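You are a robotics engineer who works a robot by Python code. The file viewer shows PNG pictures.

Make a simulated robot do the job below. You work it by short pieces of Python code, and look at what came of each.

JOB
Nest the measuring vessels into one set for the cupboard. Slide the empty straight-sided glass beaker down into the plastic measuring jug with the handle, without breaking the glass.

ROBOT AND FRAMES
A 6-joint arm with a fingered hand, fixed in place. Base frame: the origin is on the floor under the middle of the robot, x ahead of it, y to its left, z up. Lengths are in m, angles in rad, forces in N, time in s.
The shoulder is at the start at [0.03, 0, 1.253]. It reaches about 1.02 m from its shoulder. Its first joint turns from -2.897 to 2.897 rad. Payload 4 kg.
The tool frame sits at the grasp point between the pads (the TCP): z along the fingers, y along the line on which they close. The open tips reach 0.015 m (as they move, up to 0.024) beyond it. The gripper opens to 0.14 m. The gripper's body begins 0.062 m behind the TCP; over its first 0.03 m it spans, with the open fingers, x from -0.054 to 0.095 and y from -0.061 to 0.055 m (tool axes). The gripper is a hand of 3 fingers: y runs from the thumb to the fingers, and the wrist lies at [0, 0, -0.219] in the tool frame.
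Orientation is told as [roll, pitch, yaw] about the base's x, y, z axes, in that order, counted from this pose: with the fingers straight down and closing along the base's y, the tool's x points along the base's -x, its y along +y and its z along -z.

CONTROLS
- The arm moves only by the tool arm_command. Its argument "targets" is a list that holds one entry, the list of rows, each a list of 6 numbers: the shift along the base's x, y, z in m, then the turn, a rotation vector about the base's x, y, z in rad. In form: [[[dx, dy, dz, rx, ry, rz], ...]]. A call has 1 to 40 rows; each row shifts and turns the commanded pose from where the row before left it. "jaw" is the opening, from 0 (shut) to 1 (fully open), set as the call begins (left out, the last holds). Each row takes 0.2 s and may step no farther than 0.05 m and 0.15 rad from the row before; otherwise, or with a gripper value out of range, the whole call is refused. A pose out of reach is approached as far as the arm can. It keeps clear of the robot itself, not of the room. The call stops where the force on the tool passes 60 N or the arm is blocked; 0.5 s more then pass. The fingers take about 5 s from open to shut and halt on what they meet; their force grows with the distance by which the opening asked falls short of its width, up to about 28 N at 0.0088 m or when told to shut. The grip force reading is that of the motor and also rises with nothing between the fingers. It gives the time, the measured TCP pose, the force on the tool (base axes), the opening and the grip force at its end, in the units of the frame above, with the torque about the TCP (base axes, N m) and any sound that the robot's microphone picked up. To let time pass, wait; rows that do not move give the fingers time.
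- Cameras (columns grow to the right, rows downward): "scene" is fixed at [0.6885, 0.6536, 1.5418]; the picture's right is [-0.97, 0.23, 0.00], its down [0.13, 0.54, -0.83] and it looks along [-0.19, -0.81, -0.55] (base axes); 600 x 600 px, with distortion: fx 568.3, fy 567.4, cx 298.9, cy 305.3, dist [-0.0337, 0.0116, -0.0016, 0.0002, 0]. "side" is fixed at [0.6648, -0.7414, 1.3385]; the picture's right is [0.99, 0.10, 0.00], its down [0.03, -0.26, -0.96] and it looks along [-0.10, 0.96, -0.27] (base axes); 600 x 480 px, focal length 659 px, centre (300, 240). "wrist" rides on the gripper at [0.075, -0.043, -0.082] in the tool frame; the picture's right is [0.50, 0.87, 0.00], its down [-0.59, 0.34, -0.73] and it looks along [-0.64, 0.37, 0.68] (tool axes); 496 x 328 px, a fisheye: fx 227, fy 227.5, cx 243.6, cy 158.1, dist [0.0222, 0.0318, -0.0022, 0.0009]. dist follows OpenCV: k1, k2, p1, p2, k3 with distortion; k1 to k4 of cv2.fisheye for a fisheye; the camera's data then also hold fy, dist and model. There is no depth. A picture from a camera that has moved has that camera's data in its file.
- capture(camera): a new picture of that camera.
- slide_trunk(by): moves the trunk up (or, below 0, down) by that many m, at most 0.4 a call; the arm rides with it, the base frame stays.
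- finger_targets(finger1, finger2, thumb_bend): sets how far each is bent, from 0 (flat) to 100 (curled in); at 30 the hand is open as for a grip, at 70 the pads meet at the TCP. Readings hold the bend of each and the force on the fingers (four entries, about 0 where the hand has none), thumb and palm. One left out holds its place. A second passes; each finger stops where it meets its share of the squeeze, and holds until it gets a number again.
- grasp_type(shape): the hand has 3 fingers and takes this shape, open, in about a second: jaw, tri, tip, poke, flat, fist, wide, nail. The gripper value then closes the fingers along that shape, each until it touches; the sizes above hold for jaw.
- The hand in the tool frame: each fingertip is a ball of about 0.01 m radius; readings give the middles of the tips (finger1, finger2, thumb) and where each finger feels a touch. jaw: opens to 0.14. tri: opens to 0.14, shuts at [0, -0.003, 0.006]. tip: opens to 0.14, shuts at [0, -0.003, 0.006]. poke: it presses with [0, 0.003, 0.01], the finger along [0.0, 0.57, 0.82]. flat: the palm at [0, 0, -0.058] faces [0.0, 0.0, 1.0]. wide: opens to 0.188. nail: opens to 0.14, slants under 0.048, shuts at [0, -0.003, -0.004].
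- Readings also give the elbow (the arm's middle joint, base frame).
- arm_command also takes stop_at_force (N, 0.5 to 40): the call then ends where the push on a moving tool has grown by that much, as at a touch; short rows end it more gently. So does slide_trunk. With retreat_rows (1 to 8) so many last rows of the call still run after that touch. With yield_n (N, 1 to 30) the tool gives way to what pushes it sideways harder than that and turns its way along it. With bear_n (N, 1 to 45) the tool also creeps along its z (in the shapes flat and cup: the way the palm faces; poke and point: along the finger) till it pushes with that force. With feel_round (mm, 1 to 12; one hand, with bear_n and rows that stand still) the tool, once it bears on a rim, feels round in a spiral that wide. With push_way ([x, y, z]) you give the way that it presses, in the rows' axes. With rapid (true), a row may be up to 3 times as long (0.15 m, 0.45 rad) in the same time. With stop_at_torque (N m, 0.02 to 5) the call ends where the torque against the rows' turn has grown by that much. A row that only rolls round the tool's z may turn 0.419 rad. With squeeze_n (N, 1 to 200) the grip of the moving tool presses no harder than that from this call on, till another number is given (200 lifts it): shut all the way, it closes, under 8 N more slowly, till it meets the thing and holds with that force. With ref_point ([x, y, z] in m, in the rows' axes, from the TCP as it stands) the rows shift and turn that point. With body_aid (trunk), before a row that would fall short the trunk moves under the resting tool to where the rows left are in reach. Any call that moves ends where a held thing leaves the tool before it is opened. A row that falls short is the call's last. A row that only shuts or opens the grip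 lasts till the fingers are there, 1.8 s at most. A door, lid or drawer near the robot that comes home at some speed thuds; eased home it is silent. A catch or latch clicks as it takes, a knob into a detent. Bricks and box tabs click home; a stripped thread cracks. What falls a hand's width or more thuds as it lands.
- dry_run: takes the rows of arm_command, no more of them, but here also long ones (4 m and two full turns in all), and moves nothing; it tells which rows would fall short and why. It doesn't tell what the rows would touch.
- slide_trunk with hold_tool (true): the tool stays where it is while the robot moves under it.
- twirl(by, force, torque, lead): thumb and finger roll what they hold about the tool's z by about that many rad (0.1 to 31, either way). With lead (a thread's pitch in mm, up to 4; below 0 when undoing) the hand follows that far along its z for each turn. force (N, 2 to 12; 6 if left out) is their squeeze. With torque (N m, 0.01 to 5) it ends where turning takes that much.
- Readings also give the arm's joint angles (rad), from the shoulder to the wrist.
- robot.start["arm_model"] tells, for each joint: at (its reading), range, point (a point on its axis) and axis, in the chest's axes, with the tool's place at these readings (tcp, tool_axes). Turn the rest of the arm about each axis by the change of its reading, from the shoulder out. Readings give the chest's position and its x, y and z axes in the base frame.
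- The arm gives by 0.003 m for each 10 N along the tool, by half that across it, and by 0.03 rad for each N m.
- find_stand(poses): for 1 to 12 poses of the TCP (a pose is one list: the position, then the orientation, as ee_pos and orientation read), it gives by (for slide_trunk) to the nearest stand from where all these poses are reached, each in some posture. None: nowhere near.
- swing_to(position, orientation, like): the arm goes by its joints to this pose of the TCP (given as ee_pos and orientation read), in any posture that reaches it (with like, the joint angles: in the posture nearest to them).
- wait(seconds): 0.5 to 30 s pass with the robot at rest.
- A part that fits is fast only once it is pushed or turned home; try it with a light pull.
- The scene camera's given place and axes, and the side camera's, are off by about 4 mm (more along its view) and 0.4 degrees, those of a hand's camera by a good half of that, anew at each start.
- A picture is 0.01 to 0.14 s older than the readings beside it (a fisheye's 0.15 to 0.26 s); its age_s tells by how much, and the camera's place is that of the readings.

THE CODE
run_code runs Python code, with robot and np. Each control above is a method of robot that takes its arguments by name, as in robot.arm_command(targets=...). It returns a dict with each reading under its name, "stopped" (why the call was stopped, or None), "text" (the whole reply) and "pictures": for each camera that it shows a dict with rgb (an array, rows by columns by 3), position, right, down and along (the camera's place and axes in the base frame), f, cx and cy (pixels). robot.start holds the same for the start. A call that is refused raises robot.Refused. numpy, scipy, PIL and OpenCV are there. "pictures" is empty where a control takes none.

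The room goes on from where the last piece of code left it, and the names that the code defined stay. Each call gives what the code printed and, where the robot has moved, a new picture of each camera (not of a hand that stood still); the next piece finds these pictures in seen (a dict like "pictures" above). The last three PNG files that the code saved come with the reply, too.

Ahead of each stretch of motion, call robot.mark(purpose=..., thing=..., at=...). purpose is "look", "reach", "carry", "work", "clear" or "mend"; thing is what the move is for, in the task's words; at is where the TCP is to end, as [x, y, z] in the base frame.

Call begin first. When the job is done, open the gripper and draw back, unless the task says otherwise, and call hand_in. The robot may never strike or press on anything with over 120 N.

Request:
begin()

```text
The code runs in /workdir/runs/start0.
time: 0.0
ee_pos: [0.2983, 0.1308, 1.2567]
orientation: [0.0, 0.0, 0.001]
wrist_force: [-0.1, -0.6, 0.0]
wrist_torque: [0.01, -0.02, -0.03]
finger_gap: 0.1399
gripper_force: 0.1
shape: jaw
bend: [30.0, 30.0, 30.0]
finger forces: [0.0, 0.1, 0.1, 0.0, 0.0, 0.0]
fingertips: [[0.0699, 0.0398, 0.0062], [-0.0691, 0.0396, 0.0065], [0.0001, -0.0795, 0.0061]]
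joint angles: [-0.456, -0.321, 0.0, 1.943, 0.0, 1.571, -1.115]
elbow: [-0.0726, -0.0499, 1.5974]
trunk travel left (down, up): [-0.252, 0.338]
chest position: [-0.0005, 0.0002, 1.2521]
chest axes: [[1.0, -0.0002, -0.0001], [0.0002, 1.0, -0.0001], [0.0001, 0.0001, 1.0]]
at 0 s; pictures: scene, wrist, side
```

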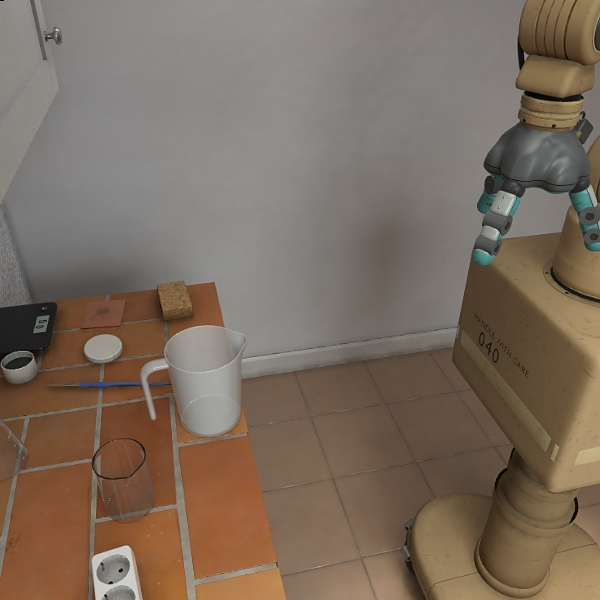

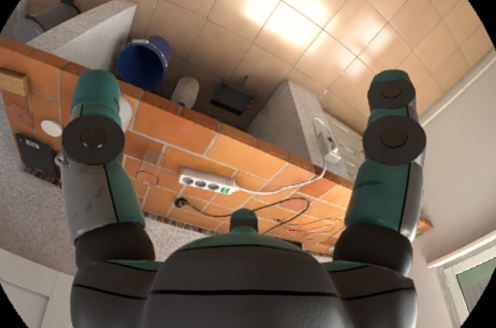

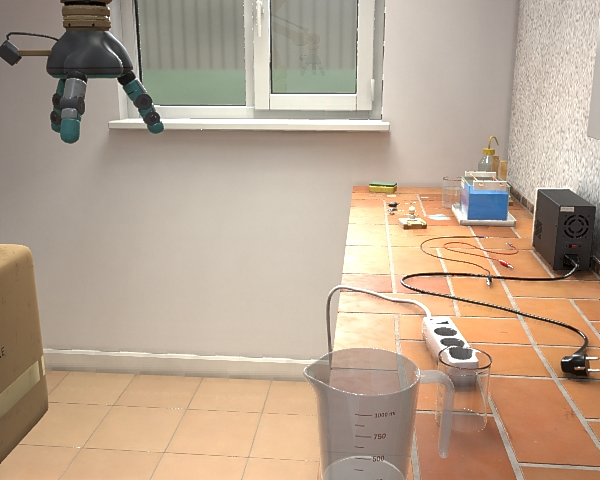

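```python
import cv2
from PIL import Image
S=robot.start
print(S.keys())
for k,v in S['pictures'].items():
    print(k,{a:b for a,b in v.items() if a!='rgb'})
print(S['arm_model'])
def crop(p,box,s,name):
    im=Image.fromarray(np.asarray(p['rgb']).astype('uint8')).crop(box)
    im=im.resize((int(im.width*s),int(im.height*s)),Image.BICUBIC); im.save(name)
P=S['pictures']
crop(P['scene'],(0,300,300,600),4,'a.png')
crop(P['side'],(280,320,520,480),5,'b.png')
crop(P['wrist'],(0,0,496,328),2.5,'c.png')
```

```text
dict_keys(['stopped', 'text', 'time', 'ee_pos', 'orientation', 'wrist_force', 'wrist_torque', 'finger_gap', 'gripper_force', 'shape', 'bend', 'finger forces', 'fingertips', 'joint angles', 'elbow', 'trunk travel left (down, up)', 'chest position', 'chest axes', 'pictures', 'arm_model'])
scene {'position': array([0.6885, 0.6536, 1.5418]), 'right': array([-0.9736,  0.2284,  0.    ]), 'down': array([ 0.1257,  0.5358, -0.8349]), 'along': array([-0.1907, -0.8129, -0.5503]), 'f': 568.3, 'cx': 298.9, 'cy': 305.3, 'fy': 567.4, 'dist': array([-0.0337,  0.0116, -0.0016,  0.0002,  0.    ]), 'model': 'radial', 'age_s': 0.031}
wrist {'position': array([0.2224, 0.0866, 1.3381]), 'right': array([-4.996e-01,  8.662e-01,  4.000e-04]), 'down': array([0.5886, 0.3391, 0.7339]), 'along': array([ 0.6356,  0.3668, -0.6793]), 'f': 227.0, 'cx': 243.6, 'cy': 158.1, 'fy': 227.5, 'dist': array([ 0.0222,  0.0318, -0.0022,  0.0009]), 'model': 'fisheye', 'age_s': 0.225}
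side {'position': array([ 0.6648, -0.7414,  1.3385]), 'right': array([0.995, 0.1  , 0.   ]), 'down': array([ 0.0265, -0.2638, -0.9642]), 'along': array([-0.0964,  0.9594, -0.2651]), 'f': 659.4, 'cx': 300.0, 'cy': 240.0, 'age_s': 0.03}
{'at': [-0.45501, -0.32201, 0.0, 1.94238, -0.00017, 1.5708, -1.11561], 'range': [[-2.86234, 2.86234], [-0.90757, 1.46608], [0.0, 0.0], [0.48869, 2.9147], [-2.86234, 2.86234], [-2.00713, 2.00713], [-3.00197, 3.00197]], 'point': [[0.0299, -0.0001, -0.1654], [0.0299, -0.0001, 0.0002], [-0.0011, -0.0153, 0.1038], [-0.0736, -0.0507, 0.3455], [0.2076, 0.0869, 0.2236], [0.2975, 0.1308, 0.2236], [0.2975, 0.1308, 0.1586]], 'axis': [[0.0001, 0.0001, -1.0], [0.0, 0.0, 0.0], [0.0, 0.0, 0.0], [0.0, 0.0, 0.0], [0.8982, 0.4395, 0.0001], [-0.4395, 0.8982, -0.0001], [0.0001, 0.0, -1.0]], 'slides': [False, False, False, False, False, False, False], 'tcp': [0.2975, 0.1308, 0.0045], 'tool_axes': [[-1.0, 0.0002, -0.0001], [0.0002, 1.0, 0.0], [0.0001, 0.0, -1.0]]}
at 0 s; pictures: a.png, b.png, c.png
```

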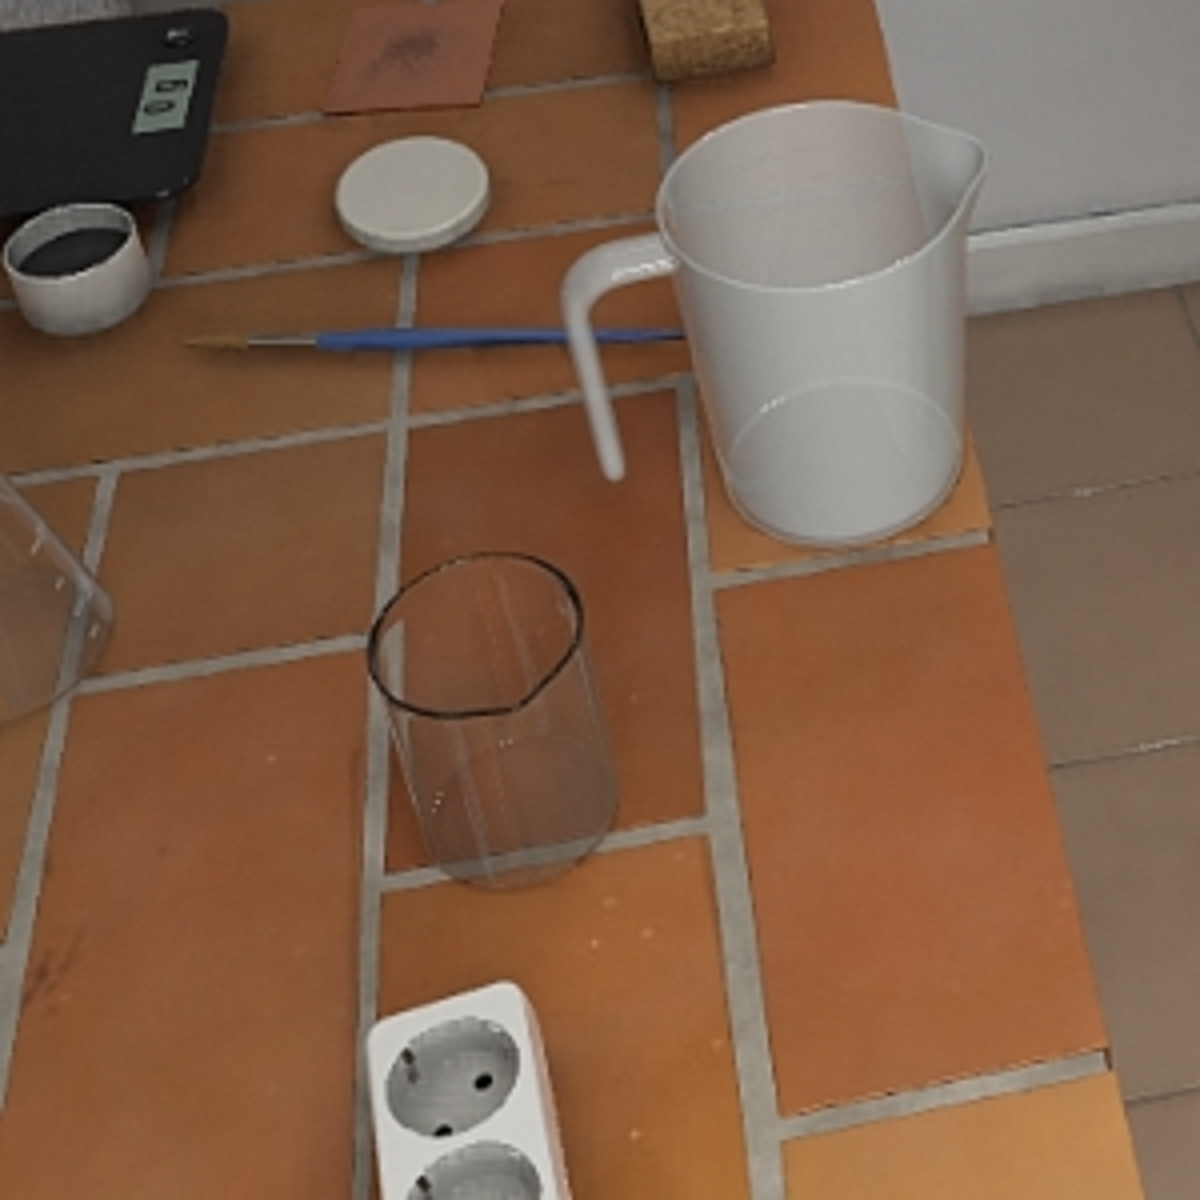

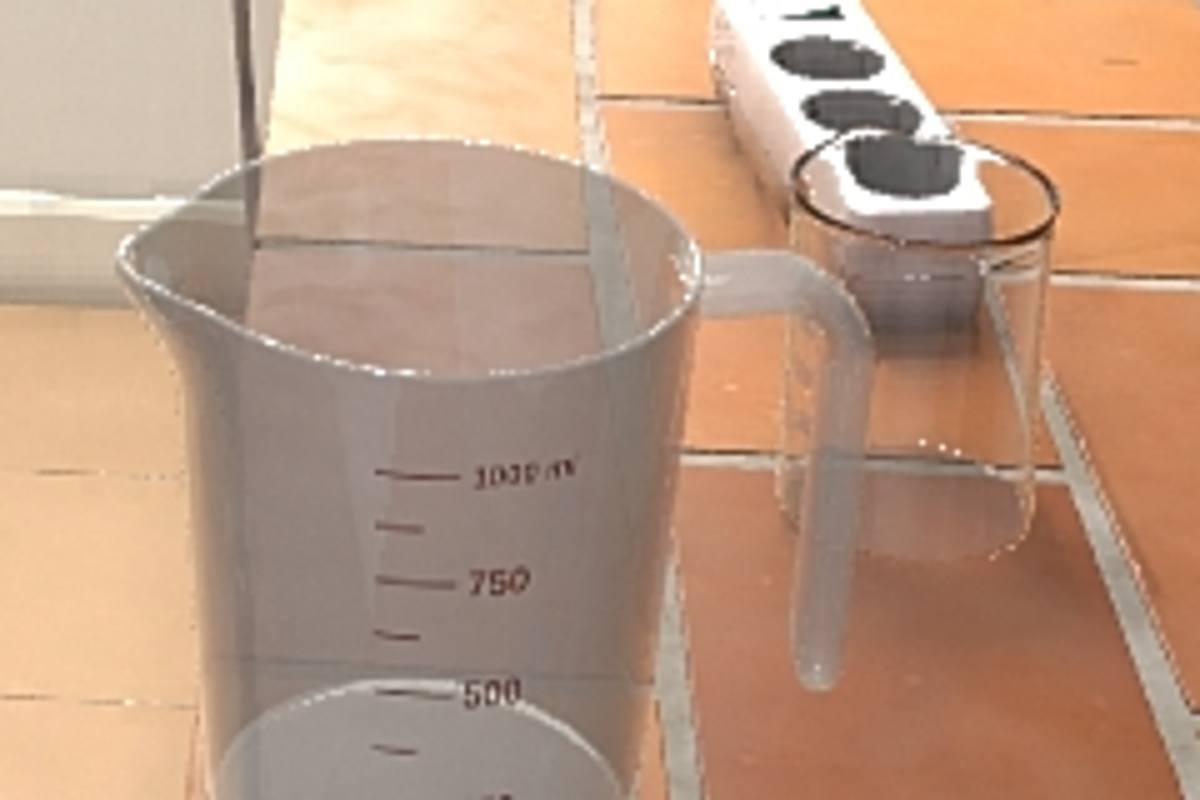

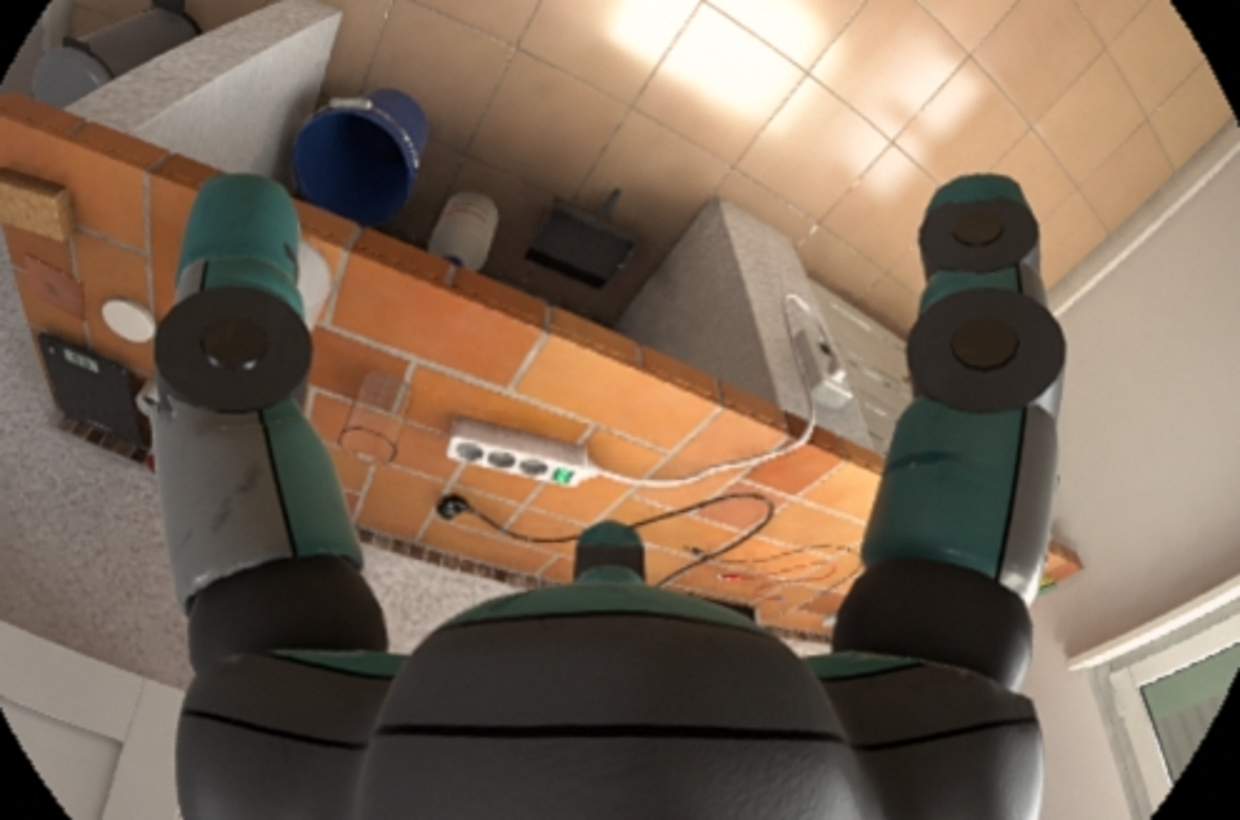

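```python
from scipy.optimize import least_squares
def Rm(c): return np.array([c['right'],c['down'],c['along']],float)
def proj(c,X):
    X=np.atleast_2d(np.array(X,float)); Q=(X-np.array(c['position']))@Rm(c).T
    f=c['f']; fy=c.get('fy',f); m=c.get('model')
    if m=='fisheye':
        r=np.hypot(Q[:,0],Q[:,1]); th=np.arctan2(r,Q[:,2]); k=c['dist']
        td=th*(1+k[0]*th**2+k[1]*th**4+k[2]*th**6+k[3]*th**8)
        x=Q[:,0]/np.maximum(r,1e-9)*td; y=Q[:,1]/np.maximum(r,1e-9)*td
    else:
        x=Q[:,0]/Q[:,2]; y=Q[:,1]/Q[:,2]
        if m=='radial':
            k1,k2,p1,p2,k3=c['dist']; r2=x*x+y*y; g=1+k1*r2+k2*r2**2+k3*r2**3
            x,y=x*g+2*p1*x*y+p2*(r2+2*x*x), y*g+p1*(r2+2*y*y)+2*p2*x*y
    return np.c_[c['cx']+f*x,c['cy']+fy*y]
def ray(c,u,v):
    f=c['f']; fy=c.get('fy',f); K=np.array([[f,0,c['cx']],[0,fy,c['cy']],[0,0,1.]])
    p=np.array([[[u,v]]],float); m=c.get('model')
    if m=='fisheye':
        xd=(u-c['cx'])/f; yd=(v-c['cy'])/fy; td=np.hypot(xd,yd); k=c['dist']; th=td
        for i in range(30):
            F=th*(1+k[0]*th**2+k[1]*th**4+k[2]*th**6+k[3]*th**8)-td
            D=1+3*k[0]*th**2+5*k[1]*th**4+7*k[2]*th**6+9*k[3]*th**8
            th-=F/D
        q=np.array([np.sin(th)*xd/td,np.sin(th)*yd/td,np.cos(th)])
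    elif m=='radial': q=np.r_[cv2.undistortPoints(p,K,np.array(c['dist']))[0,0],1]
    else: q=np.array([(u-c['cx'])/f,(v-c['cy'])/fy,1])
    d=Rm(c).T@q; return np.array(c['position'],float),d/np.linalg.norm(d)
def onz(c,u,v,z):
    o,d=ray(c,u,v); return o+d*(z-o[2])/d[2]
def tri(*obs):
    A=np.zeros((3,3));b=np.zeros(3);rs=[ray(*o) for o in obs]
    for o,d in rs:
        M=np.eye(3)-np.outer(d,d);A+=M;b+=M@o
    X=np.linalg.solve(A,b)
    return X,[np.linalg.norm(np.cross(X-o,d)) for o,d in rs]
sc,sd,wr=P['scene'],P['side'],P['wrist']
A=lambda x,y:(x/4-.5,300+y/4-.5)
B=lambda x,y:(280+x/5-.5,320+y/5-.5)
C=lambda x,y:(x/2.5-.5,y/2.5-.5)
print('spout',tri((sc,*A(988,152)),(sd,*B(118,258))))
print('handle tip',tri((sc,*A(613,472)),(sd,*B(816,678))))
print('beaker rim',tri((sc,*A(476,635)),(sd,*B(925,190))),tri((sc,*A(476,635)),(sd,*B(925,190)),(wr,*C(368,445))))
print('beaker bottom',tri((sc,*A(522,812)),(sd,*B(905,503))))
print('grout',tri((sc,*A(376,884)),(sd,*B(1082,476))))
print('grout',tri((sc,*A(1108,1058)),(sd,*B(255,243))))
crop(sc,(0,390,100,500),8,'a.png')
crop(sd,(350,120,600,300),4,'b.png')
crop(sc,(75,425,175,535),10,'c.png')
```

```text
spout (array([ 0.60243453, -0.07278949,  1.00169898]), [np.float64(0.0013535807172833183), np.float64(0.001353580717283457)])
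handle tip (array([ 0.76541481, -0.04508883,  0.88772711]), [np.float64(0.001373819628721644), np.float64(0.0013738196287214684)])
beaker rim (array([0.80490533, 0.0908628 , 0.950812  ]), [np.float64(0.001135427827995606), np.float64(0.0011354278279953978)]) (array([0.80457244, 0.09010635, 0.949905  ]), [np.float64(0.0016385885962496005), np.float64(0.0012373321611769813), np.float64(0.001458987416941512)])
beaker bottom (array([0.80538229, 0.0902402 , 0.85663119]), [np.float64(0.0010092417125866777), np.float64(0.001009241712586755)])
grout (array([0.85596081, 0.10982672, 0.85649913]), [np.float64(0.00019647149350311179), np.float64(0.00019647149350328501)])
grout (array([0.61800889, 0.23127341, 0.8562587 ]), [np.float64(0.0014129108841652513), np.float64(0.0014129108841654078)])
at 0 s; pictures: a.png, b.png, c.png
```

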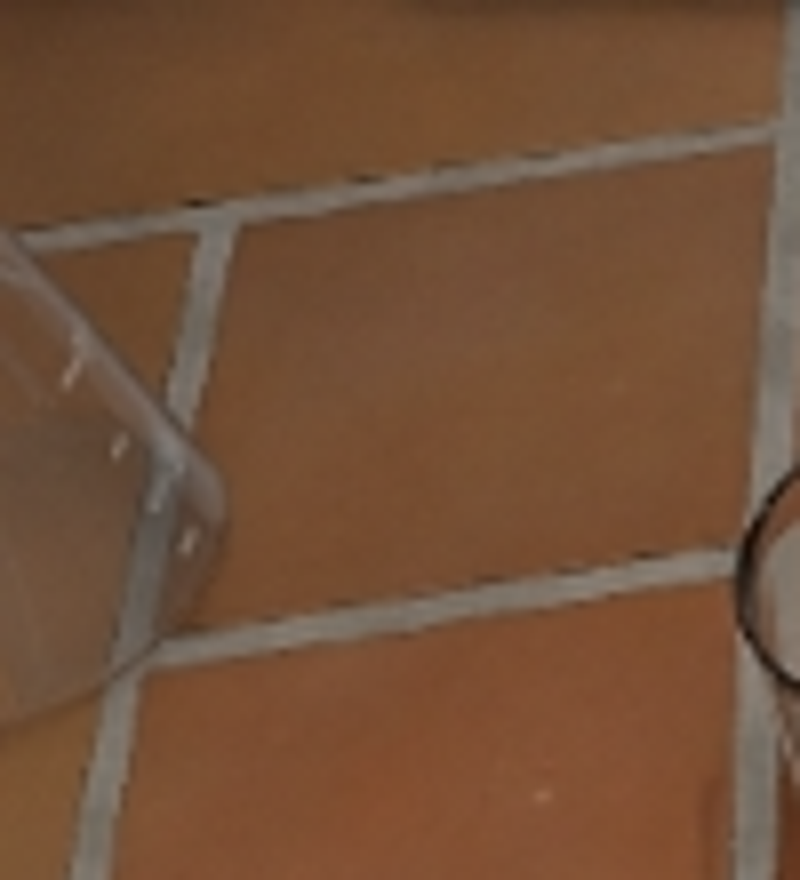

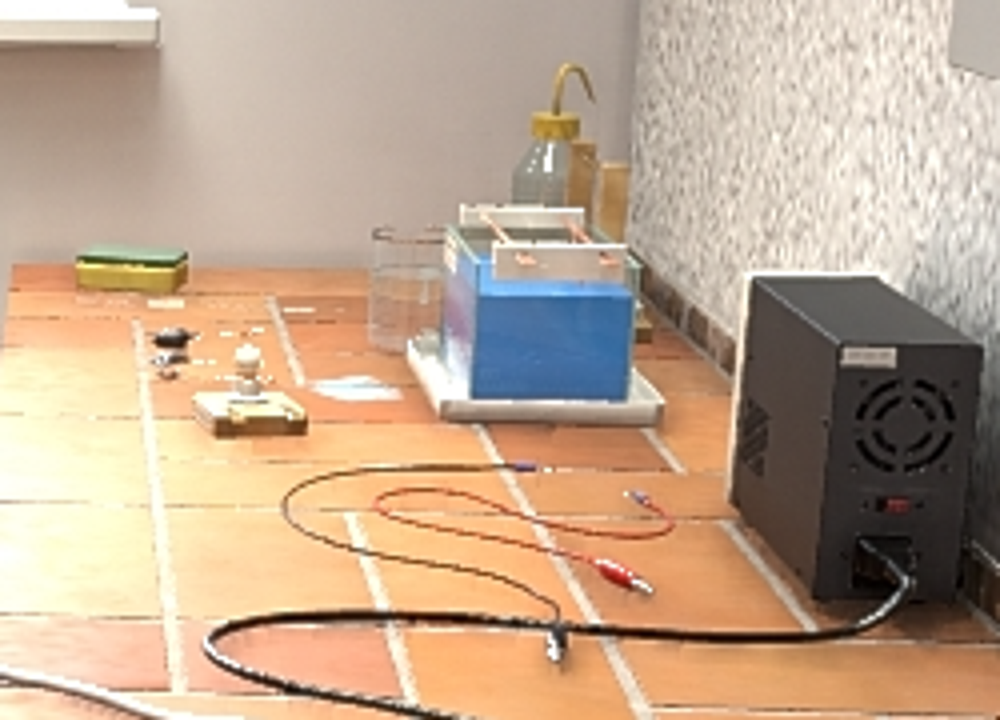

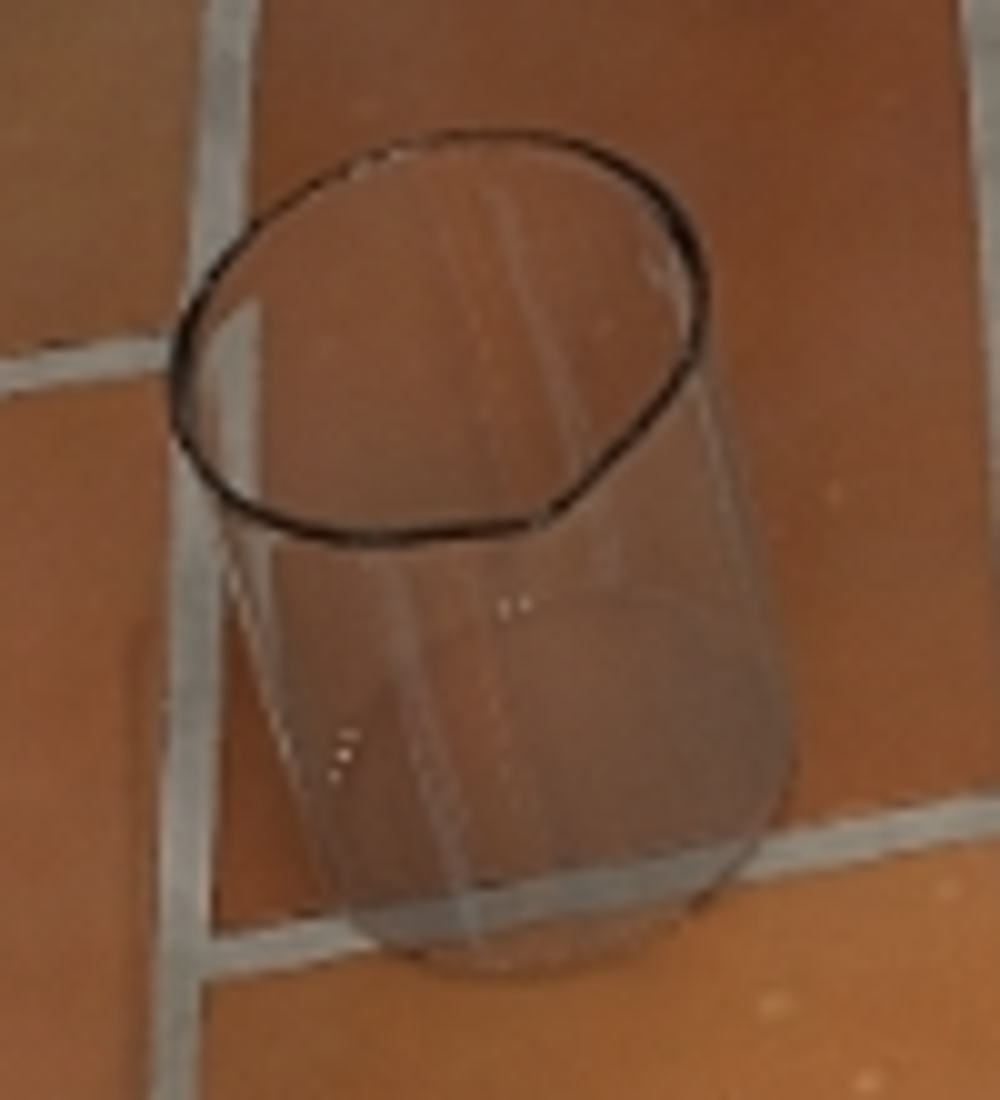

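```python
D=lambda x,y:(75+x/10-.5,425+y/10-.5)
def fitc(obs,x0,zfix=None):
    def res(p):
        z=p[2] if zfix is None else zfix
        return [np.hypot(*(onz(c,u,v,z)[:2]-p[:2]))-p[3] for c,u,v in obs]+([p[2]-zfix] if zfix else [])
    r=least_squares(res,x0); return r.x.round(4),(np.array(r.fun)*1000).round(1)
bs=[(sc,*D(*p)) for p in [(180,390),(200,305),(260,225),(350,168),(480,133),(580,147),(660,200),(700,290),(685,370),(215,480),(290,527)]]
bd=[(sd,*B(*p)) for p in [(796,180),(812,208),(860,234),(930,246),(1000,241),(1045,222),(1057,200),(1035,170),(990,150),(820,150)]]
print('beaker rim',fitc(bs+bd,[.8,.09,.95,.035]))
for z in (.948,.951,.954): print(z,fitc(bs,[.8,.09,.95,.035],z)[0],fitc(bd,[.8,.09,.95,.035],z)[0])
print('beaker spout',onz(sc,*D(540,522),.951))
bb=[(sc,*D(*p)) for p in [(350,920),(420,962),(520,980),(620,955),(700,910),(770,830),(798,750)]]
print('beaker bot',fitc(bb,[.8,.09,.95,.035],.859))
js=[(sc,*A(*p)) for p in [(660,210),(675,165),(720,130),(780,107),(840,102),(680,255),(730,282),(790,290),(850,283),(900,262)]]
jd=[(sd,*B(*p)) for p in [(330,145),(420,140),(520,149),(600,172),(670,215),(700,270),(670,325),(600,358),(500,375),(400,373),(320,358)]]
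print('jug rim',fitc(js+jd,[.67,-.06,1,.055]))
for z in (.998,1.001,1.004): print(z,fitc(js,[.67,-.06,1,.055],z)[0],fitc(jd,[.67,-.06,1,.055],z)[0])
jb=[(sc,*A(*p)) for p in [(726,480),(745,520),(790,543),(840,548),(900,532),(945,497),(964,455)]]
print('jug bot',fitc(jb,[.67,-.06,1,.055],.857))
jb=[(sc,*A(*p)) for p in [(731,470),(765,410),(810,388),(860,382),(920,395),(955,430),(945,490),(900,524),(840,539),(780,530)]]
print('jug in bot',fitc(jb+[(sd,*B(*p)) for p in [(225,765),(280,712),(350,688),(420,682),(530,706),(600,765)]],[.67,-.06,.86,.055]))
crop(sc,(420,60,600,280),5,'a.png')
crop(sd,(0,0,200,160),6,'b.png')
crop(sc,(130,315,260,445),8,'c.png')
```

```text
beaker rim (array([0.8047, 0.0896, 0.9514, 0.0346]), array([ 0.6,  0.7,  1.3,  1.2,  1.2, -0.3, -1.9, -1.5, -0.3,  1.1,  1.4,
        0.6,  1.2,  1.7, -0. , -1.9, -2.2, -1.4, -0.6, -0.8,  0.1]))
0.948 [0.8066 0.0862 0.948  0.035 ] [0.8046 0.097  0.948  0.0346]
0.951 [0.806  0.0891 0.951  0.0348] [0.8035 0.0905 0.951  0.0343]
0.954 [0.8054 0.0919 0.954  0.0346] [0.8024 0.0841 0.954  0.0341]
beaker spout [0.79245842 0.12579033 0.951     ]
beaker bot (array([0.8055, 0.0915, 0.859 , 0.0338]), array([ 0.1, -0.4,  0.3, -0. ,  0. , -0.2,  0.1,  0. ]))
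jug rim (array([ 0.6729, -0.0621,  1.0024,  0.0588]), array([ 0.8,  1.4,  0.7,  1.3,  0.5,  1.6,  1.6,  1.2,  0.7, -1.2,  0.4,
       -0.7, -0.6, -1. , -1.8, -1.5, -0.9, -1.1, -0.9, -0.4, -0.1]))
0.998 [ 0.6739 -0.0679  0.998   0.0598] [ 0.6719 -0.0533  0.998   0.0591]
1.001 [ 0.674  -0.0639  1.001   0.0594] [ 0.6719 -0.0593  1.001   0.0586]
1.004 [ 0.674  -0.06    1.004   0.0591] [ 0.6718 -0.0654  1.004   0.058 ]
jug bot (array([ 0.6744, -0.0632,  0.857 ,  0.0501]), array([-0.4,  0.3,  0.1,  0.3, -0.2, -0.6,  0.5,  0. ]))
jug in bot (array([ 0.6731, -0.0621,  0.86  ,  0.0475]), array([ 1.1,  1.1,  0.3, -1. , -0.7, -0.3, -0.1, -0.4, -0.1,  0.3,  1.1,
        0.3, -0. ,  0.4,  0.2, -2.3]))
at 0 s; pictures: a.png, b.png, c.png
```

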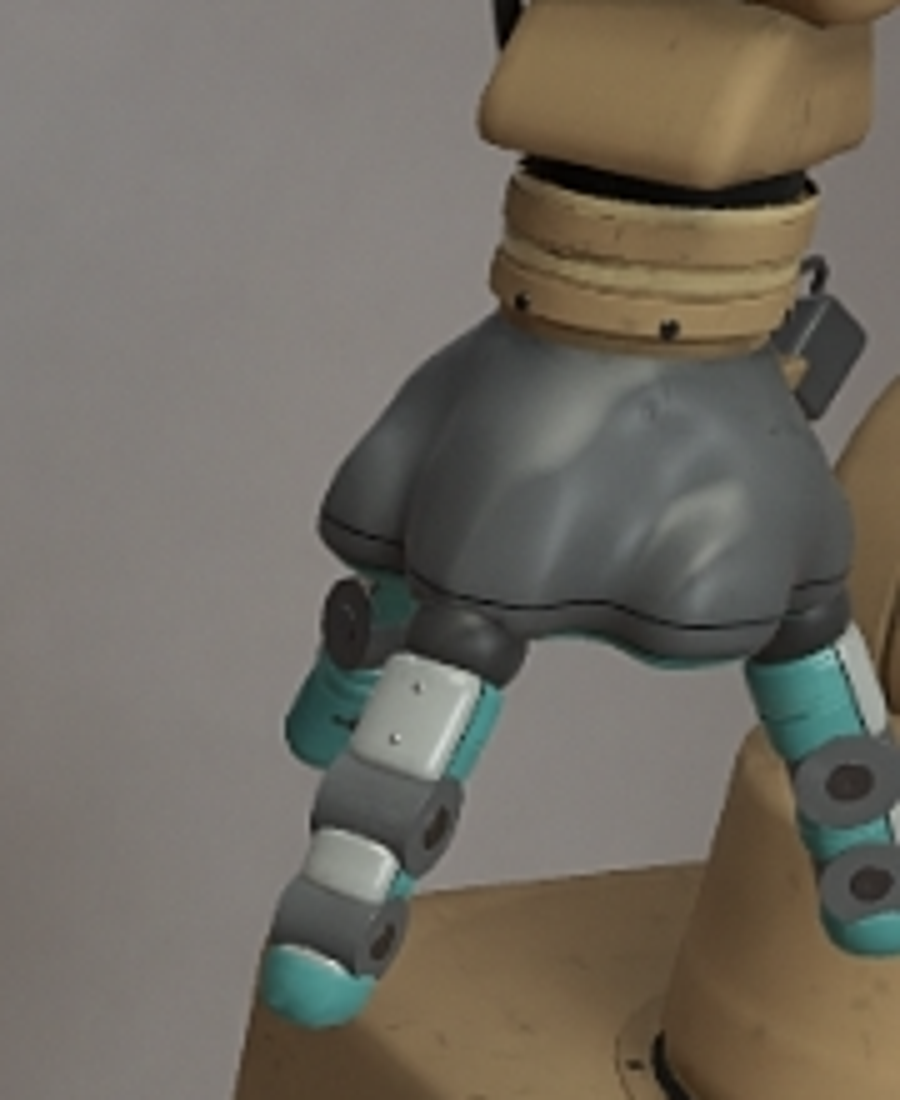

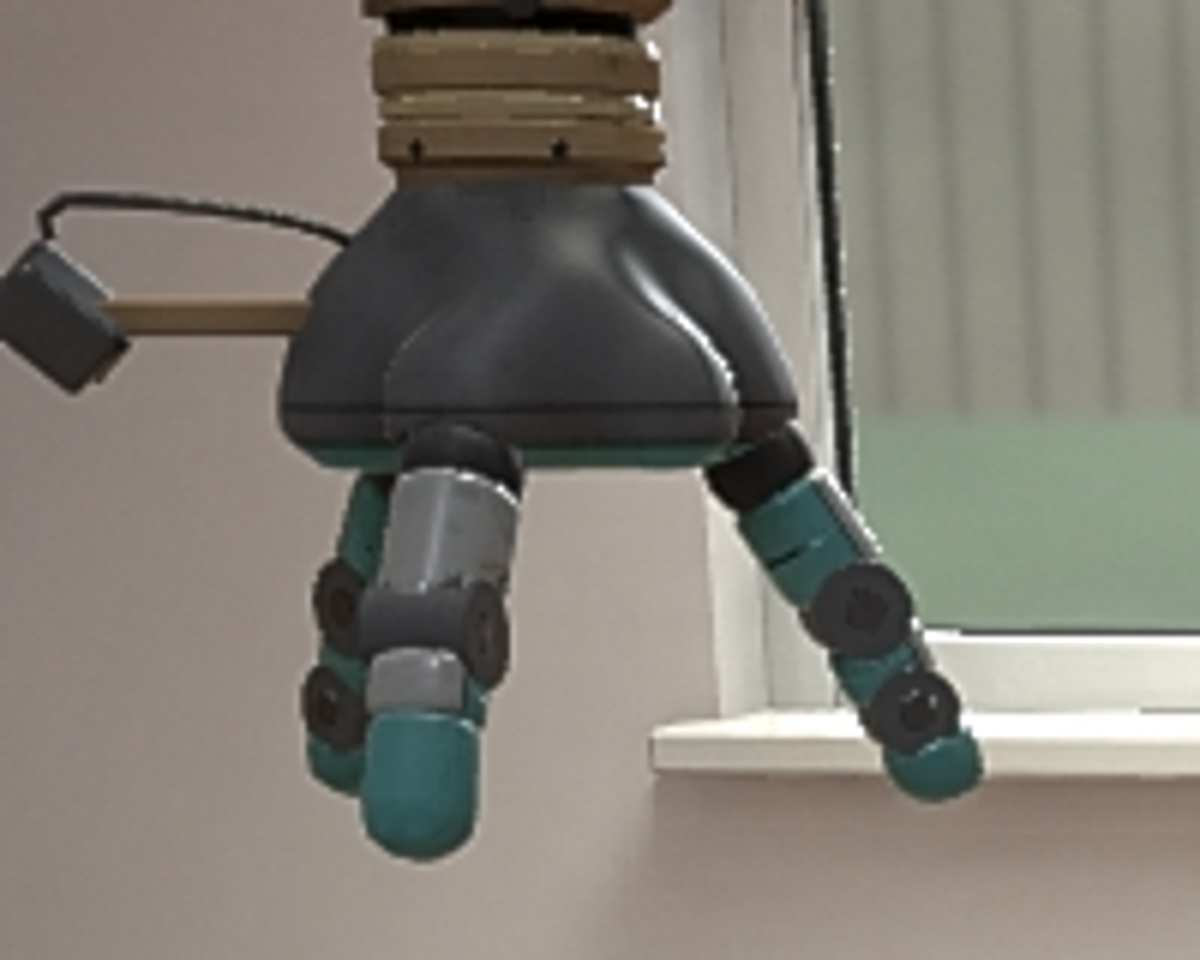

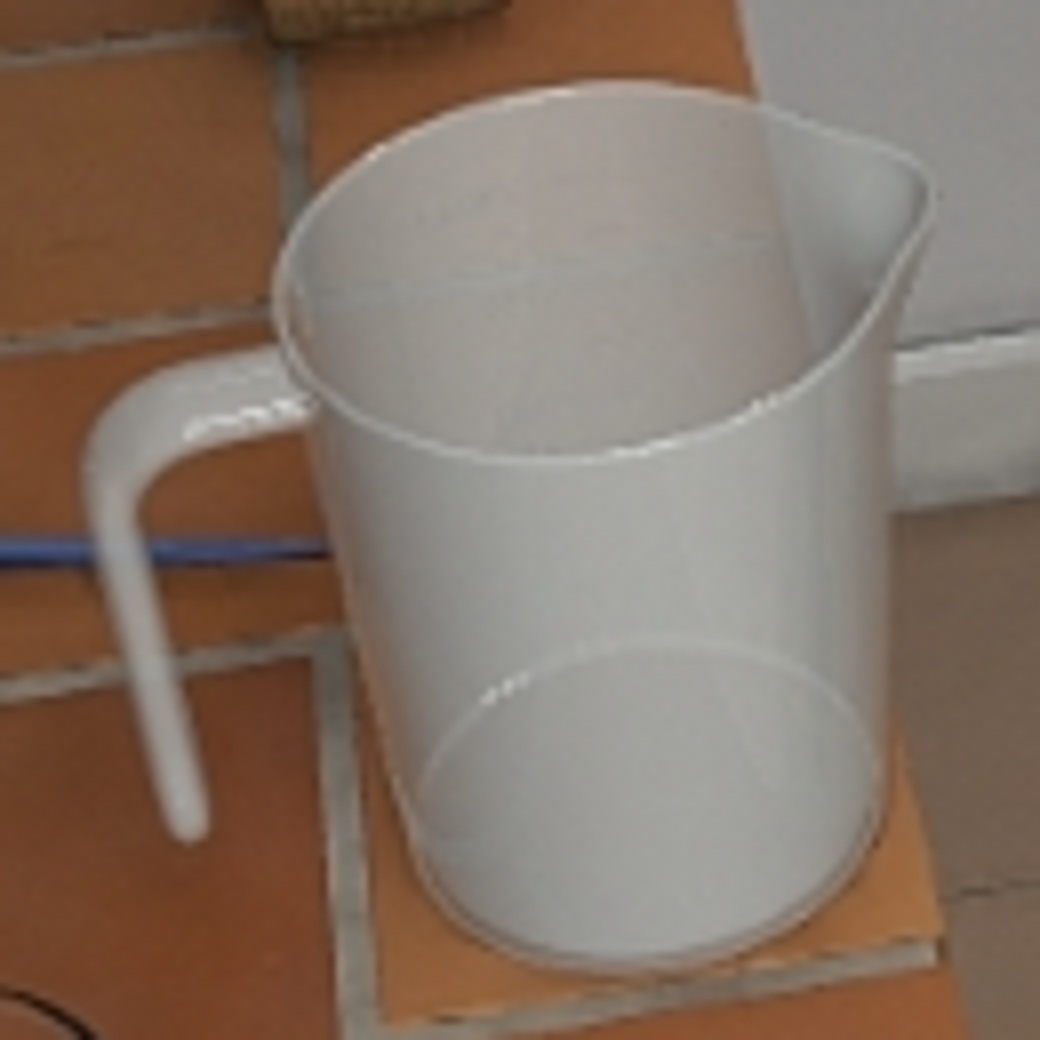

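```python
def avg(cam,n=6):
    ps=[robot.capture(camera=cam)['pictures'][cam] for i in range(n)]
    p=dict(ps[-1]); p['rgb']=np.mean([np.asarray(q['rgb'],float) for q in ps],0); return p
sc0,sd0,wr0=avg('scene'),avg('side'),avg('wrist')
crop(wr0,(40,55,180,285),5,'a.png')
crop(wr0,(315,55,455,285),5,'b.png')
crop(sd0,(425,335,505,445),10,'c.png')
from scipy.spatial.transform import Rotation as Rot
R0=np.diag([-1.,1,-1])
def Rtool(r): return Rot.from_euler('xyz',r['orientation']).as_matrix()@R0
tips=np.array(S['ee_pos'])+np.array(S['fingertips'])@Rtool(S).T
for c in (sc,sd,wr): print(proj(c,tips).round(1))
```

```text
[[595.9 240.5]
 [485.4 253.9]
 [488.3 204.8]]
[[ 59.4 122.7]
 [154.3 123.8]
 [ 70.2 132.1]]
[[387.   91.4]
 [243.8 218.1]
 [102.6  93.1]]
at 0 s; pictures: a.png, b.png, c.png
```

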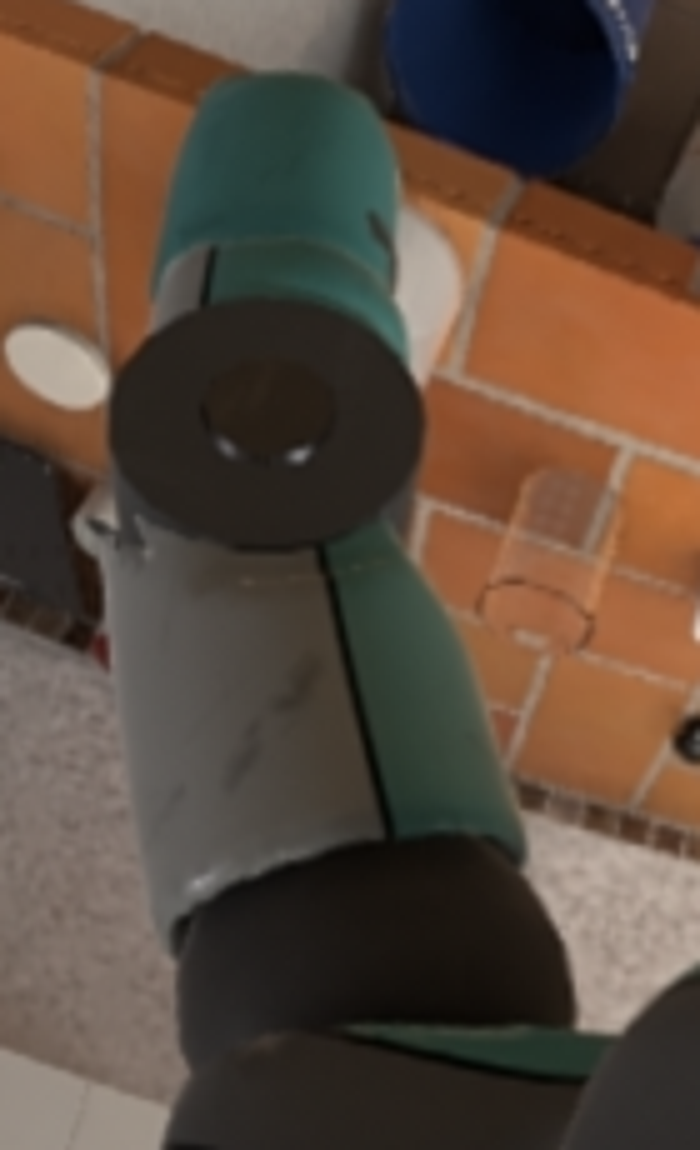

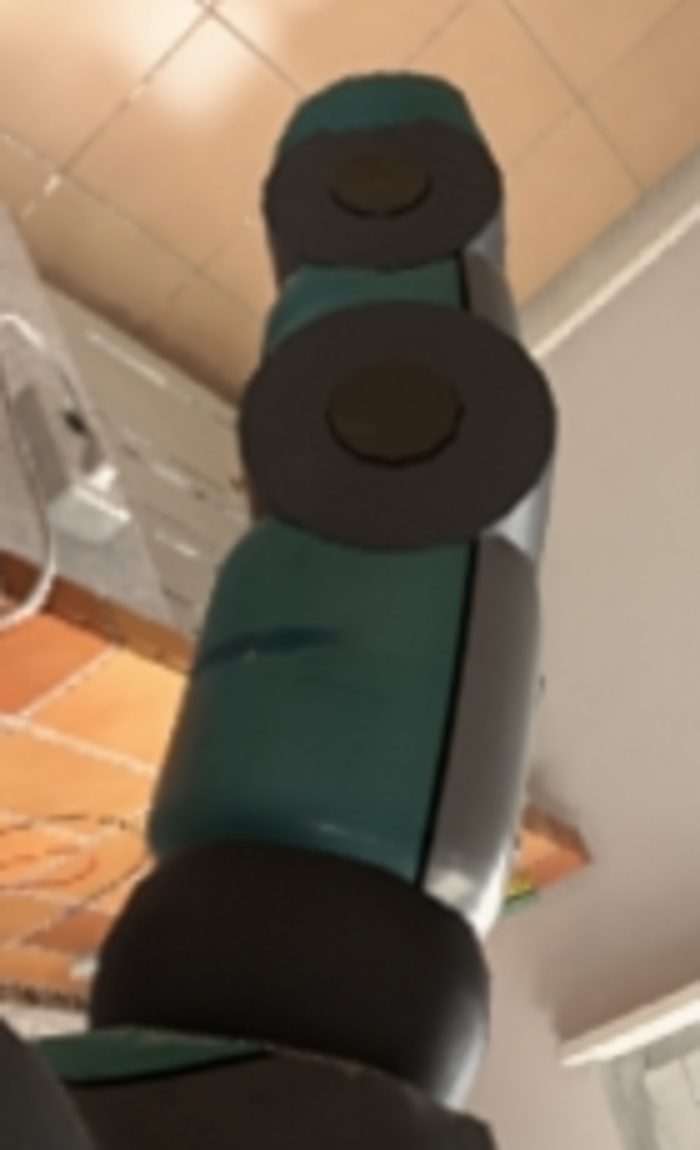

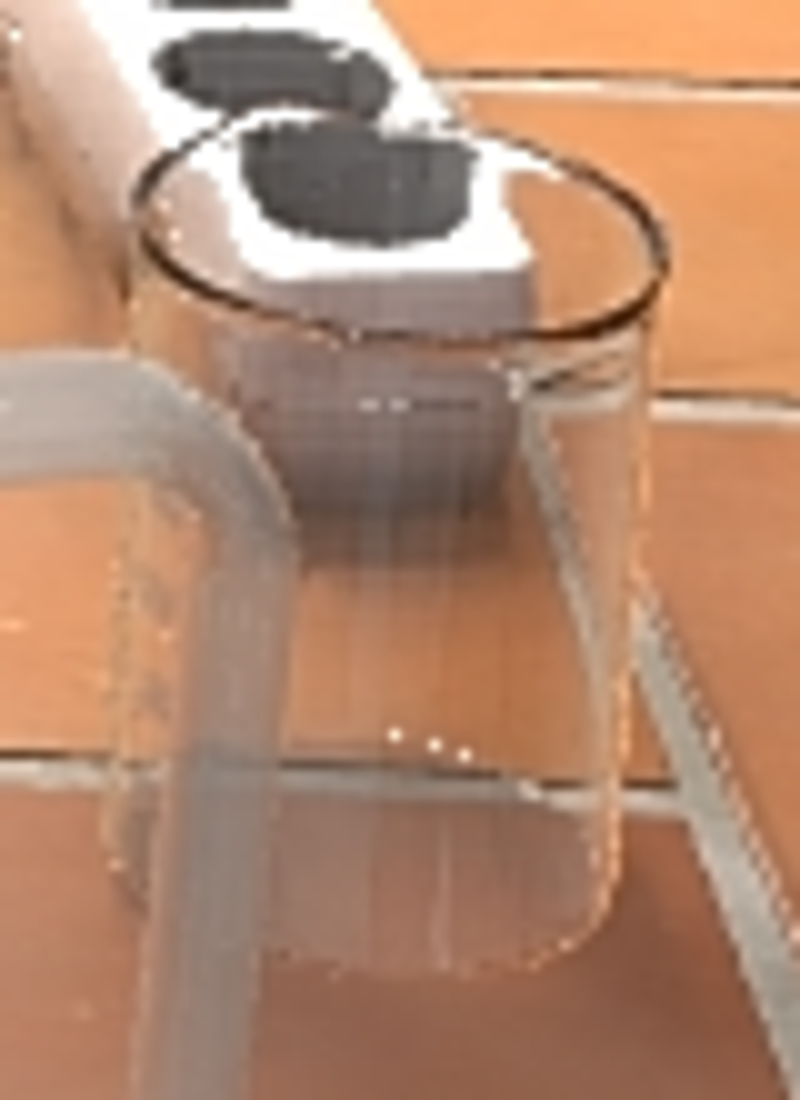

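```python
T0=np.array(S['ee_pos']); RT=Rtool(S)
def fplane(c,T,RT,u,v,ang,off):
    o,d=ray(c,u,v); o=RT.T@(o-T); d=RT.T@d
    er=np.array([np.cos(ang),np.sin(ang),0]); n=np.array([-er[1],er[0],0])
    if n@o<0:n=-n
    X=o+d*(off-n@o)/(n@d); return np.round([X@er,X[2]],4)
a1=np.radians(30); at=np.radians(-90)
E=lambda x,y:(315+x/5-.5,55+y/5-.5); F=lambda x,y:(40+x/5-.5,55+y/5-.5)
for off in (.010,.012):
    print(off,'j2',[fplane(wr,T0,RT,*E(*p),a1,off) for p in [(240,425),(556,420),(397,300),(397,549)]])
    print(off,'j3',[fplane(wr,T0,RT,*E(*p),a1,off) for p in [(265,200),(501,185),(383,122),(383,268)]])
print('tip',[fplane(wr,T0,RT,*E(*p),a1,.002) for p in [(380,73),(283,130),(470,115)]])
print('base',[fplane(wr,T0,RT,*E(*p),a1,.003) for p in [(92,1010),(490,1010),(150,840),(515,840)]])
print('thumb',[fplane(wr,T0,RT,*F(*p),at,.003) for p in [(285,72),(185,130),(390,150),(155,280),(398,280)]])
G=lambda x,y:(x/6-.5,y/6-.5)
print('f2 side',[fplane(sd,T0,RT,*G(*p),np.radians(150),o) for p,o in [((760,462),0),((861,607),.012),((912,708),.011),((935,757),0),((985,770),0),((940,802),0)]])
def rad(c,u,v,xy):
    o,d=ray(c,u,v); t=((np.array(xy)-o[:2])@d[:2])/(d[:2]@d[:2]); X=o+t*d
    return round(float(np.hypot(*(X[:2]-xy))),4),round(float(X[2]),4)
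H=lambda x,y:(425+x/10-.5,335+y/10-.5)
print('beaker side',[rad(sd,*H(*p),(.8035,.09)) for p in [(130,205),(670,255),(130,330),(655,370),(103,830),(622,870)]])
print('beaker scene',[rad(sc,*D(*p),(.806,.09)) for p in [(175,420),(708,265),(215,540),(712,380),(320,860),(795,720)]])
J=lambda x,y:(130+x/8-.5,315+y/8-.5)
print('jug scene',[rad(sc,*J(*p),(.674,-.062)) for p in [(273,330),(315,470),(355,640),(410,840),(890,450),(890,620),(886,770)]])
print('jug side',[rad(sd,*B(*p),(.672,-.062)) for p in [(704,275),(693,380),(672,540),(645,750),(186,420),(196,560),(208,750)]])
```

```text
0.01 j2 [array([ 0.0558, -0.0247]), array([ 0.0765, -0.0346]), array([ 0.0718, -0.0188]), array([ 0.0618, -0.0395])]
0.01 j3 [array([ 0.0676, -0.0019]), array([ 0.0859, -0.0111]), array([0.0816, 0.0022]), array([ 0.0725, -0.015 ])]
0.012 j2 [array([ 0.0554, -0.0264]), array([ 0.0755, -0.036 ]), array([ 0.0709, -0.0207]), array([ 0.0612, -0.0408])]
0.012 j3 [array([ 0.0668, -0.0043]), array([ 0.0846, -0.0132]), array([ 0.0805, -0.0004]), array([ 0.0716, -0.017 ])]
tip [array([0.0902, 0.0202]), array([0.0769, 0.0171]), array([0.0942, 0.0083])]
base [array([ 0.0339, -0.0605]), array([ 0.0574, -0.0676]), array([ 0.0401, -0.0502]), array([ 0.0625, -0.0582])]
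thumb [array([0.0903, 0.0189]), array([0.0937, 0.0044]), array([0.0749, 0.013 ]), array([ 0.0851, -0.0149]), array([ 0.0663, -0.0042])]
f2 side [array([ 0.0452, -0.0585]), array([ 0.0635, -0.0265]), array([ 0.074 , -0.0033]), array([0.081 , 0.0091]), array([0.0926, 0.0126]), array([0.0815, 0.0196])]
beaker side [(0.0355, 0.9509), (0.035, 0.9524), (0.0345, 0.9324), (0.0344, 0.9355), (0.034, 0.8561), (0.0355, 0.8608)]
beaker scene [(0.0349, 0.9527), (0.0357, 0.9503), (0.0345, 0.9284), (0.0329, 0.9281), (0.0336, 0.8592), (0.0338, 0.8543)]
jug scene [(0.0605, 0.9992), (0.0571, 0.9632), (0.0548, 0.9178), (0.0504, 0.8602), (0.0559, 0.9487), (0.0532, 0.903), (0.05, 0.8605)]
jug side [(0.0591, 1.0018), (0.0579, 0.9759), (0.0551, 0.9352), (0.0514, 0.8799), (0.056, 0.9587), (0.0535, 0.9226), (0.0503, 0.872)]
at 0 s; pictures: none, as the robot has not moved
```

```python
print('spout prof',[rad(sd,*B(*p),(.672,-.066)) for p in [(116,258),(135,295),(155,330),(178,375),(186,420)]])
base=np.array([.045,-.065])
FO=np.array([[.045,-.065],[.0655,-.030],[.076,-.008],[.080,.006]])
TO=FO[[0,1,3]]
def chain(O,r,ang):
    v=O[-1]-base; L=np.linalg.norm(v); a=np.arcsin((r-base[0])/L)-np.arctan2(v[0],v[1])
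    q=O-base; q=np.c_[q[:,0]*np.cos(a)+q[:,1]*np.sin(a),-q[:,0]*np.sin(a)+q[:,1]*np.cos(a)]+base
    return np.c_[q[:,0]*np.cos(ang),q[:,0]*np.sin(ang),-q[:,1]]   # z up
def samp(ch,rs):
    P_=[];R_=[]
    for i in range(len(ch)-1):
        for t in np.linspace(0,1,15): P_.append(ch[i]*(1-t)+ch[i+1]*t);R_.append(rs[i])
    return np.array(P_),np.array(R_)
def lean(X,t): return X@Rot.from_rotvec([-t,0,0]).as_matrix().T  # top toward +y
RI,RO,RT_=.0325,.0342,.0093
def grip(rho,th,dep):
    f=lean(chain(FO,rho,a1),th)
    c=f[-1,1]+np.sqrt((RI-RT_)**2-f[-1,0]**2)
    from scipy.optimize import brentq
    rt=brentq(lambda r:lean(chain(TO,r,at),th)[-1,1]-(c-RO-RT_),0,.06)
    t=lean(chain(TO,rt,at),th); zr=t[-1,2]+dep
    k=(zr-f[-1,2])/(f[-2,2]-f[-1,2]); q=f[-1]+k*(f[-2]-f[-1])
    gap=RI-RT_-np.hypot(q[0],q[1]-c)
    return f,t,c,zr,rt,gap
def jr(z): return .0483+(z-.859)/(1.0024-.859)*(.0575-.0483)
def clear(rho,th,dep,phi,d,op=0):
    f,t,c,zr,rt,gap=grip(rho,th,dep)
    t=lean(chain(TO,rt+op,at),th)
    W=lambda X:lean(X-[0,c,zr-.095],phi)+[0,d,.859+.032*np.sin(abs(phi))]
    def cl(Pp,Rr):
        r=np.hypot(Pp[:,0],Pp[:,1]); z=Pp[:,2]
        return np.min(np.where(z<1.003,jr(z)-r,np.hypot(.0575-r,z-1.003))-Rr)
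    pf,rf=samp(f,[.0115,.010,.0093]); pt,rt_=samp(t,[.0115,.01])
    bk=W(np.array([[0,c+RO,zr-.092],[0,c+.0355,zr]]))
    palm=W(lean(np.array([[0,.055,.060]]),th))[0,2]-1.0035
    return np.round(1000*np.array([cl(W(pt),rt_),cl(W(pf),rf),*(jr(bk[:,2])-bk[:,1]),palm]),1)
for rho in (.016,.018,.02,.022,.024):
  for th in (0,4,8,12):
    f,t,c,zr,rt,gap=grip(rho,np.radians(th),.006)
    print(rho,th,'c %.4f rt %.4f fdepth %.4f rimgap %.4f'%(c,rt,zr-f[-1,2],gap),clear(rho,np.radians(th),.006,0,.011),clear(rho,np.radians(th),.006,np.radians(3),.011))
```

```text
spout prof [(0.0717, 1.0019), (0.0674, 0.9926), (0.0629, 0.9837), (0.0576, 0.9723), (0.0557, 0.9609)]
0.016 0 c 0.0266 rt 0.0169 fdepth 0.0057 rimgap -0.0007 [-8.8 11.1  3.3  7.9 13.5] [-0.4  9.8  3.2  3.  13.5]
0.016 4 c 0.0260 rt 0.0169 fdepth 0.0074 rimgap -0.0006 [-4.8  9.4  3.3  7.9  8.3] [3.5 7.3 3.2 3.  8.1]
0.016 8 c 0.0253 rt 0.0171 fdepth 0.0091 rimgap -0.0006 [-0.6  7.1  3.3  7.9  2.9] [7.5 4.2 3.2 3.  2.4]
0.016 12 c 0.0246 rt 0.0173 fdepth 0.0108 rimgap -0.0006 [ 3.6  3.9  3.3  7.9 -2.9] [10.9  0.5  3.2  3.  -3.6]
0.018 0 c 0.0262 rt 0.0173 fdepth 0.0063 rimgap -0.0010 [-8.5 10.7  3.3  7.9 13.7] [-0.1  9.3  3.2  3.  13.6]
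0.018 4 c 0.0255 rt 0.0174 fdepth 0.0081 rimgap -0.0011 [-4.5  9.1  3.3  7.9  8.5] [3.9 6.9 3.2 3.  8.2]
0.018 8 c 0.0248 rt 0.0176 fdepth 0.0098 rimgap -0.0012 [-0.2  6.7  3.3  7.9  3. ] [7.8 3.8 3.2 3.  2.5]
0.018 12 c 0.0240 rt 0.0179 fdepth 0.0116 rimgap -0.0014 [ 4.   3.6  3.3  7.9 -2.8] [11.1  0.1  3.2  3.  -3.5]
0.02 0 c 0.0254 rt 0.0181 fdepth 0.0067 rimgap -0.0014 [-7.9 10.3  3.3  7.9 13.9] [ 0.5  8.7  3.2  3.  13.8]
0.02 4 c 0.0247 rt 0.0182 fdepth 0.0086 rimgap -0.0016 [-3.8  8.6  3.3  7.9  8.7] [4.5 6.3 3.2 3.  8.4]
0.02 8 c 0.0239 rt 0.0184 fdepth 0.0105 rimgap -0.0018 [0.5 6.2 3.3 7.9 3.2] [8.4 3.2 3.2 3.  2.6]
0.02 12 c 0.0231 rt 0.0188 fdepth 0.0124 rimgap -0.0022 [ 4.6  3.1  3.3  7.9 -2.7] [11.6 -0.5  3.2  3.  -3.5]
0.022 0 c 0.0242 rt 0.0193 fdepth 0.0069 rimgap -0.0017 [-7.   9.8  3.3  7.9 14.4] [ 1.4  7.9  3.2  3.  14.2]
0.022 4 c 0.0235 rt 0.0194 fdepth 0.0090 rimgap -0.0021 [-2.9  8.   3.3  7.9  9. ] [5.4 5.4 3.2 3.  8.6]
0.022 8 c 0.0226 rt 0.0197 fdepth 0.0110 rimgap -0.0025 [1.4 5.6 3.3 7.9 3.4] [9.3 2.3 3.2 3.  2.8]
0.022 12 c 0.0218 rt 0.0201 fdepth 0.0131 rimgap -0.0030 [ 5.3  2.4  3.3  7.9 -2.5] [12.3 -1.4  3.2  3.  -3.4]
0.024 0 c 0.0223 rt 0.0212 fdepth 0.0068 rimgap -0.0020 [-5.6  9.   3.3  7.9 15. ] [ 2.8  6.8  3.2  3.  14.7]
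0.024 4 c 0.0215 rt 0.0213 fdepth 0.0091 rimgap -0.0025 [-1.4  7.1  3.3  7.9  9.5] [6.8 4.1 3.2 3.  9. ]
0.024 8 c 0.0206 rt 0.0216 fdepth 0.0114 rimgap -0.0032 [2.9 4.6 3.3 7.9 3.8] [10.4  0.9  3.2  3.   3. ]
0.024 12 c 0.0197 rt 0.0221 fdepth 0.0136 rimgap -0.0040 [ 6.3  1.3  3.3  7.9 -2.3] [13.3 -2.8  3.2  3.  -3.3]
at 0 s; pictures: none, as the robot has not moved
```

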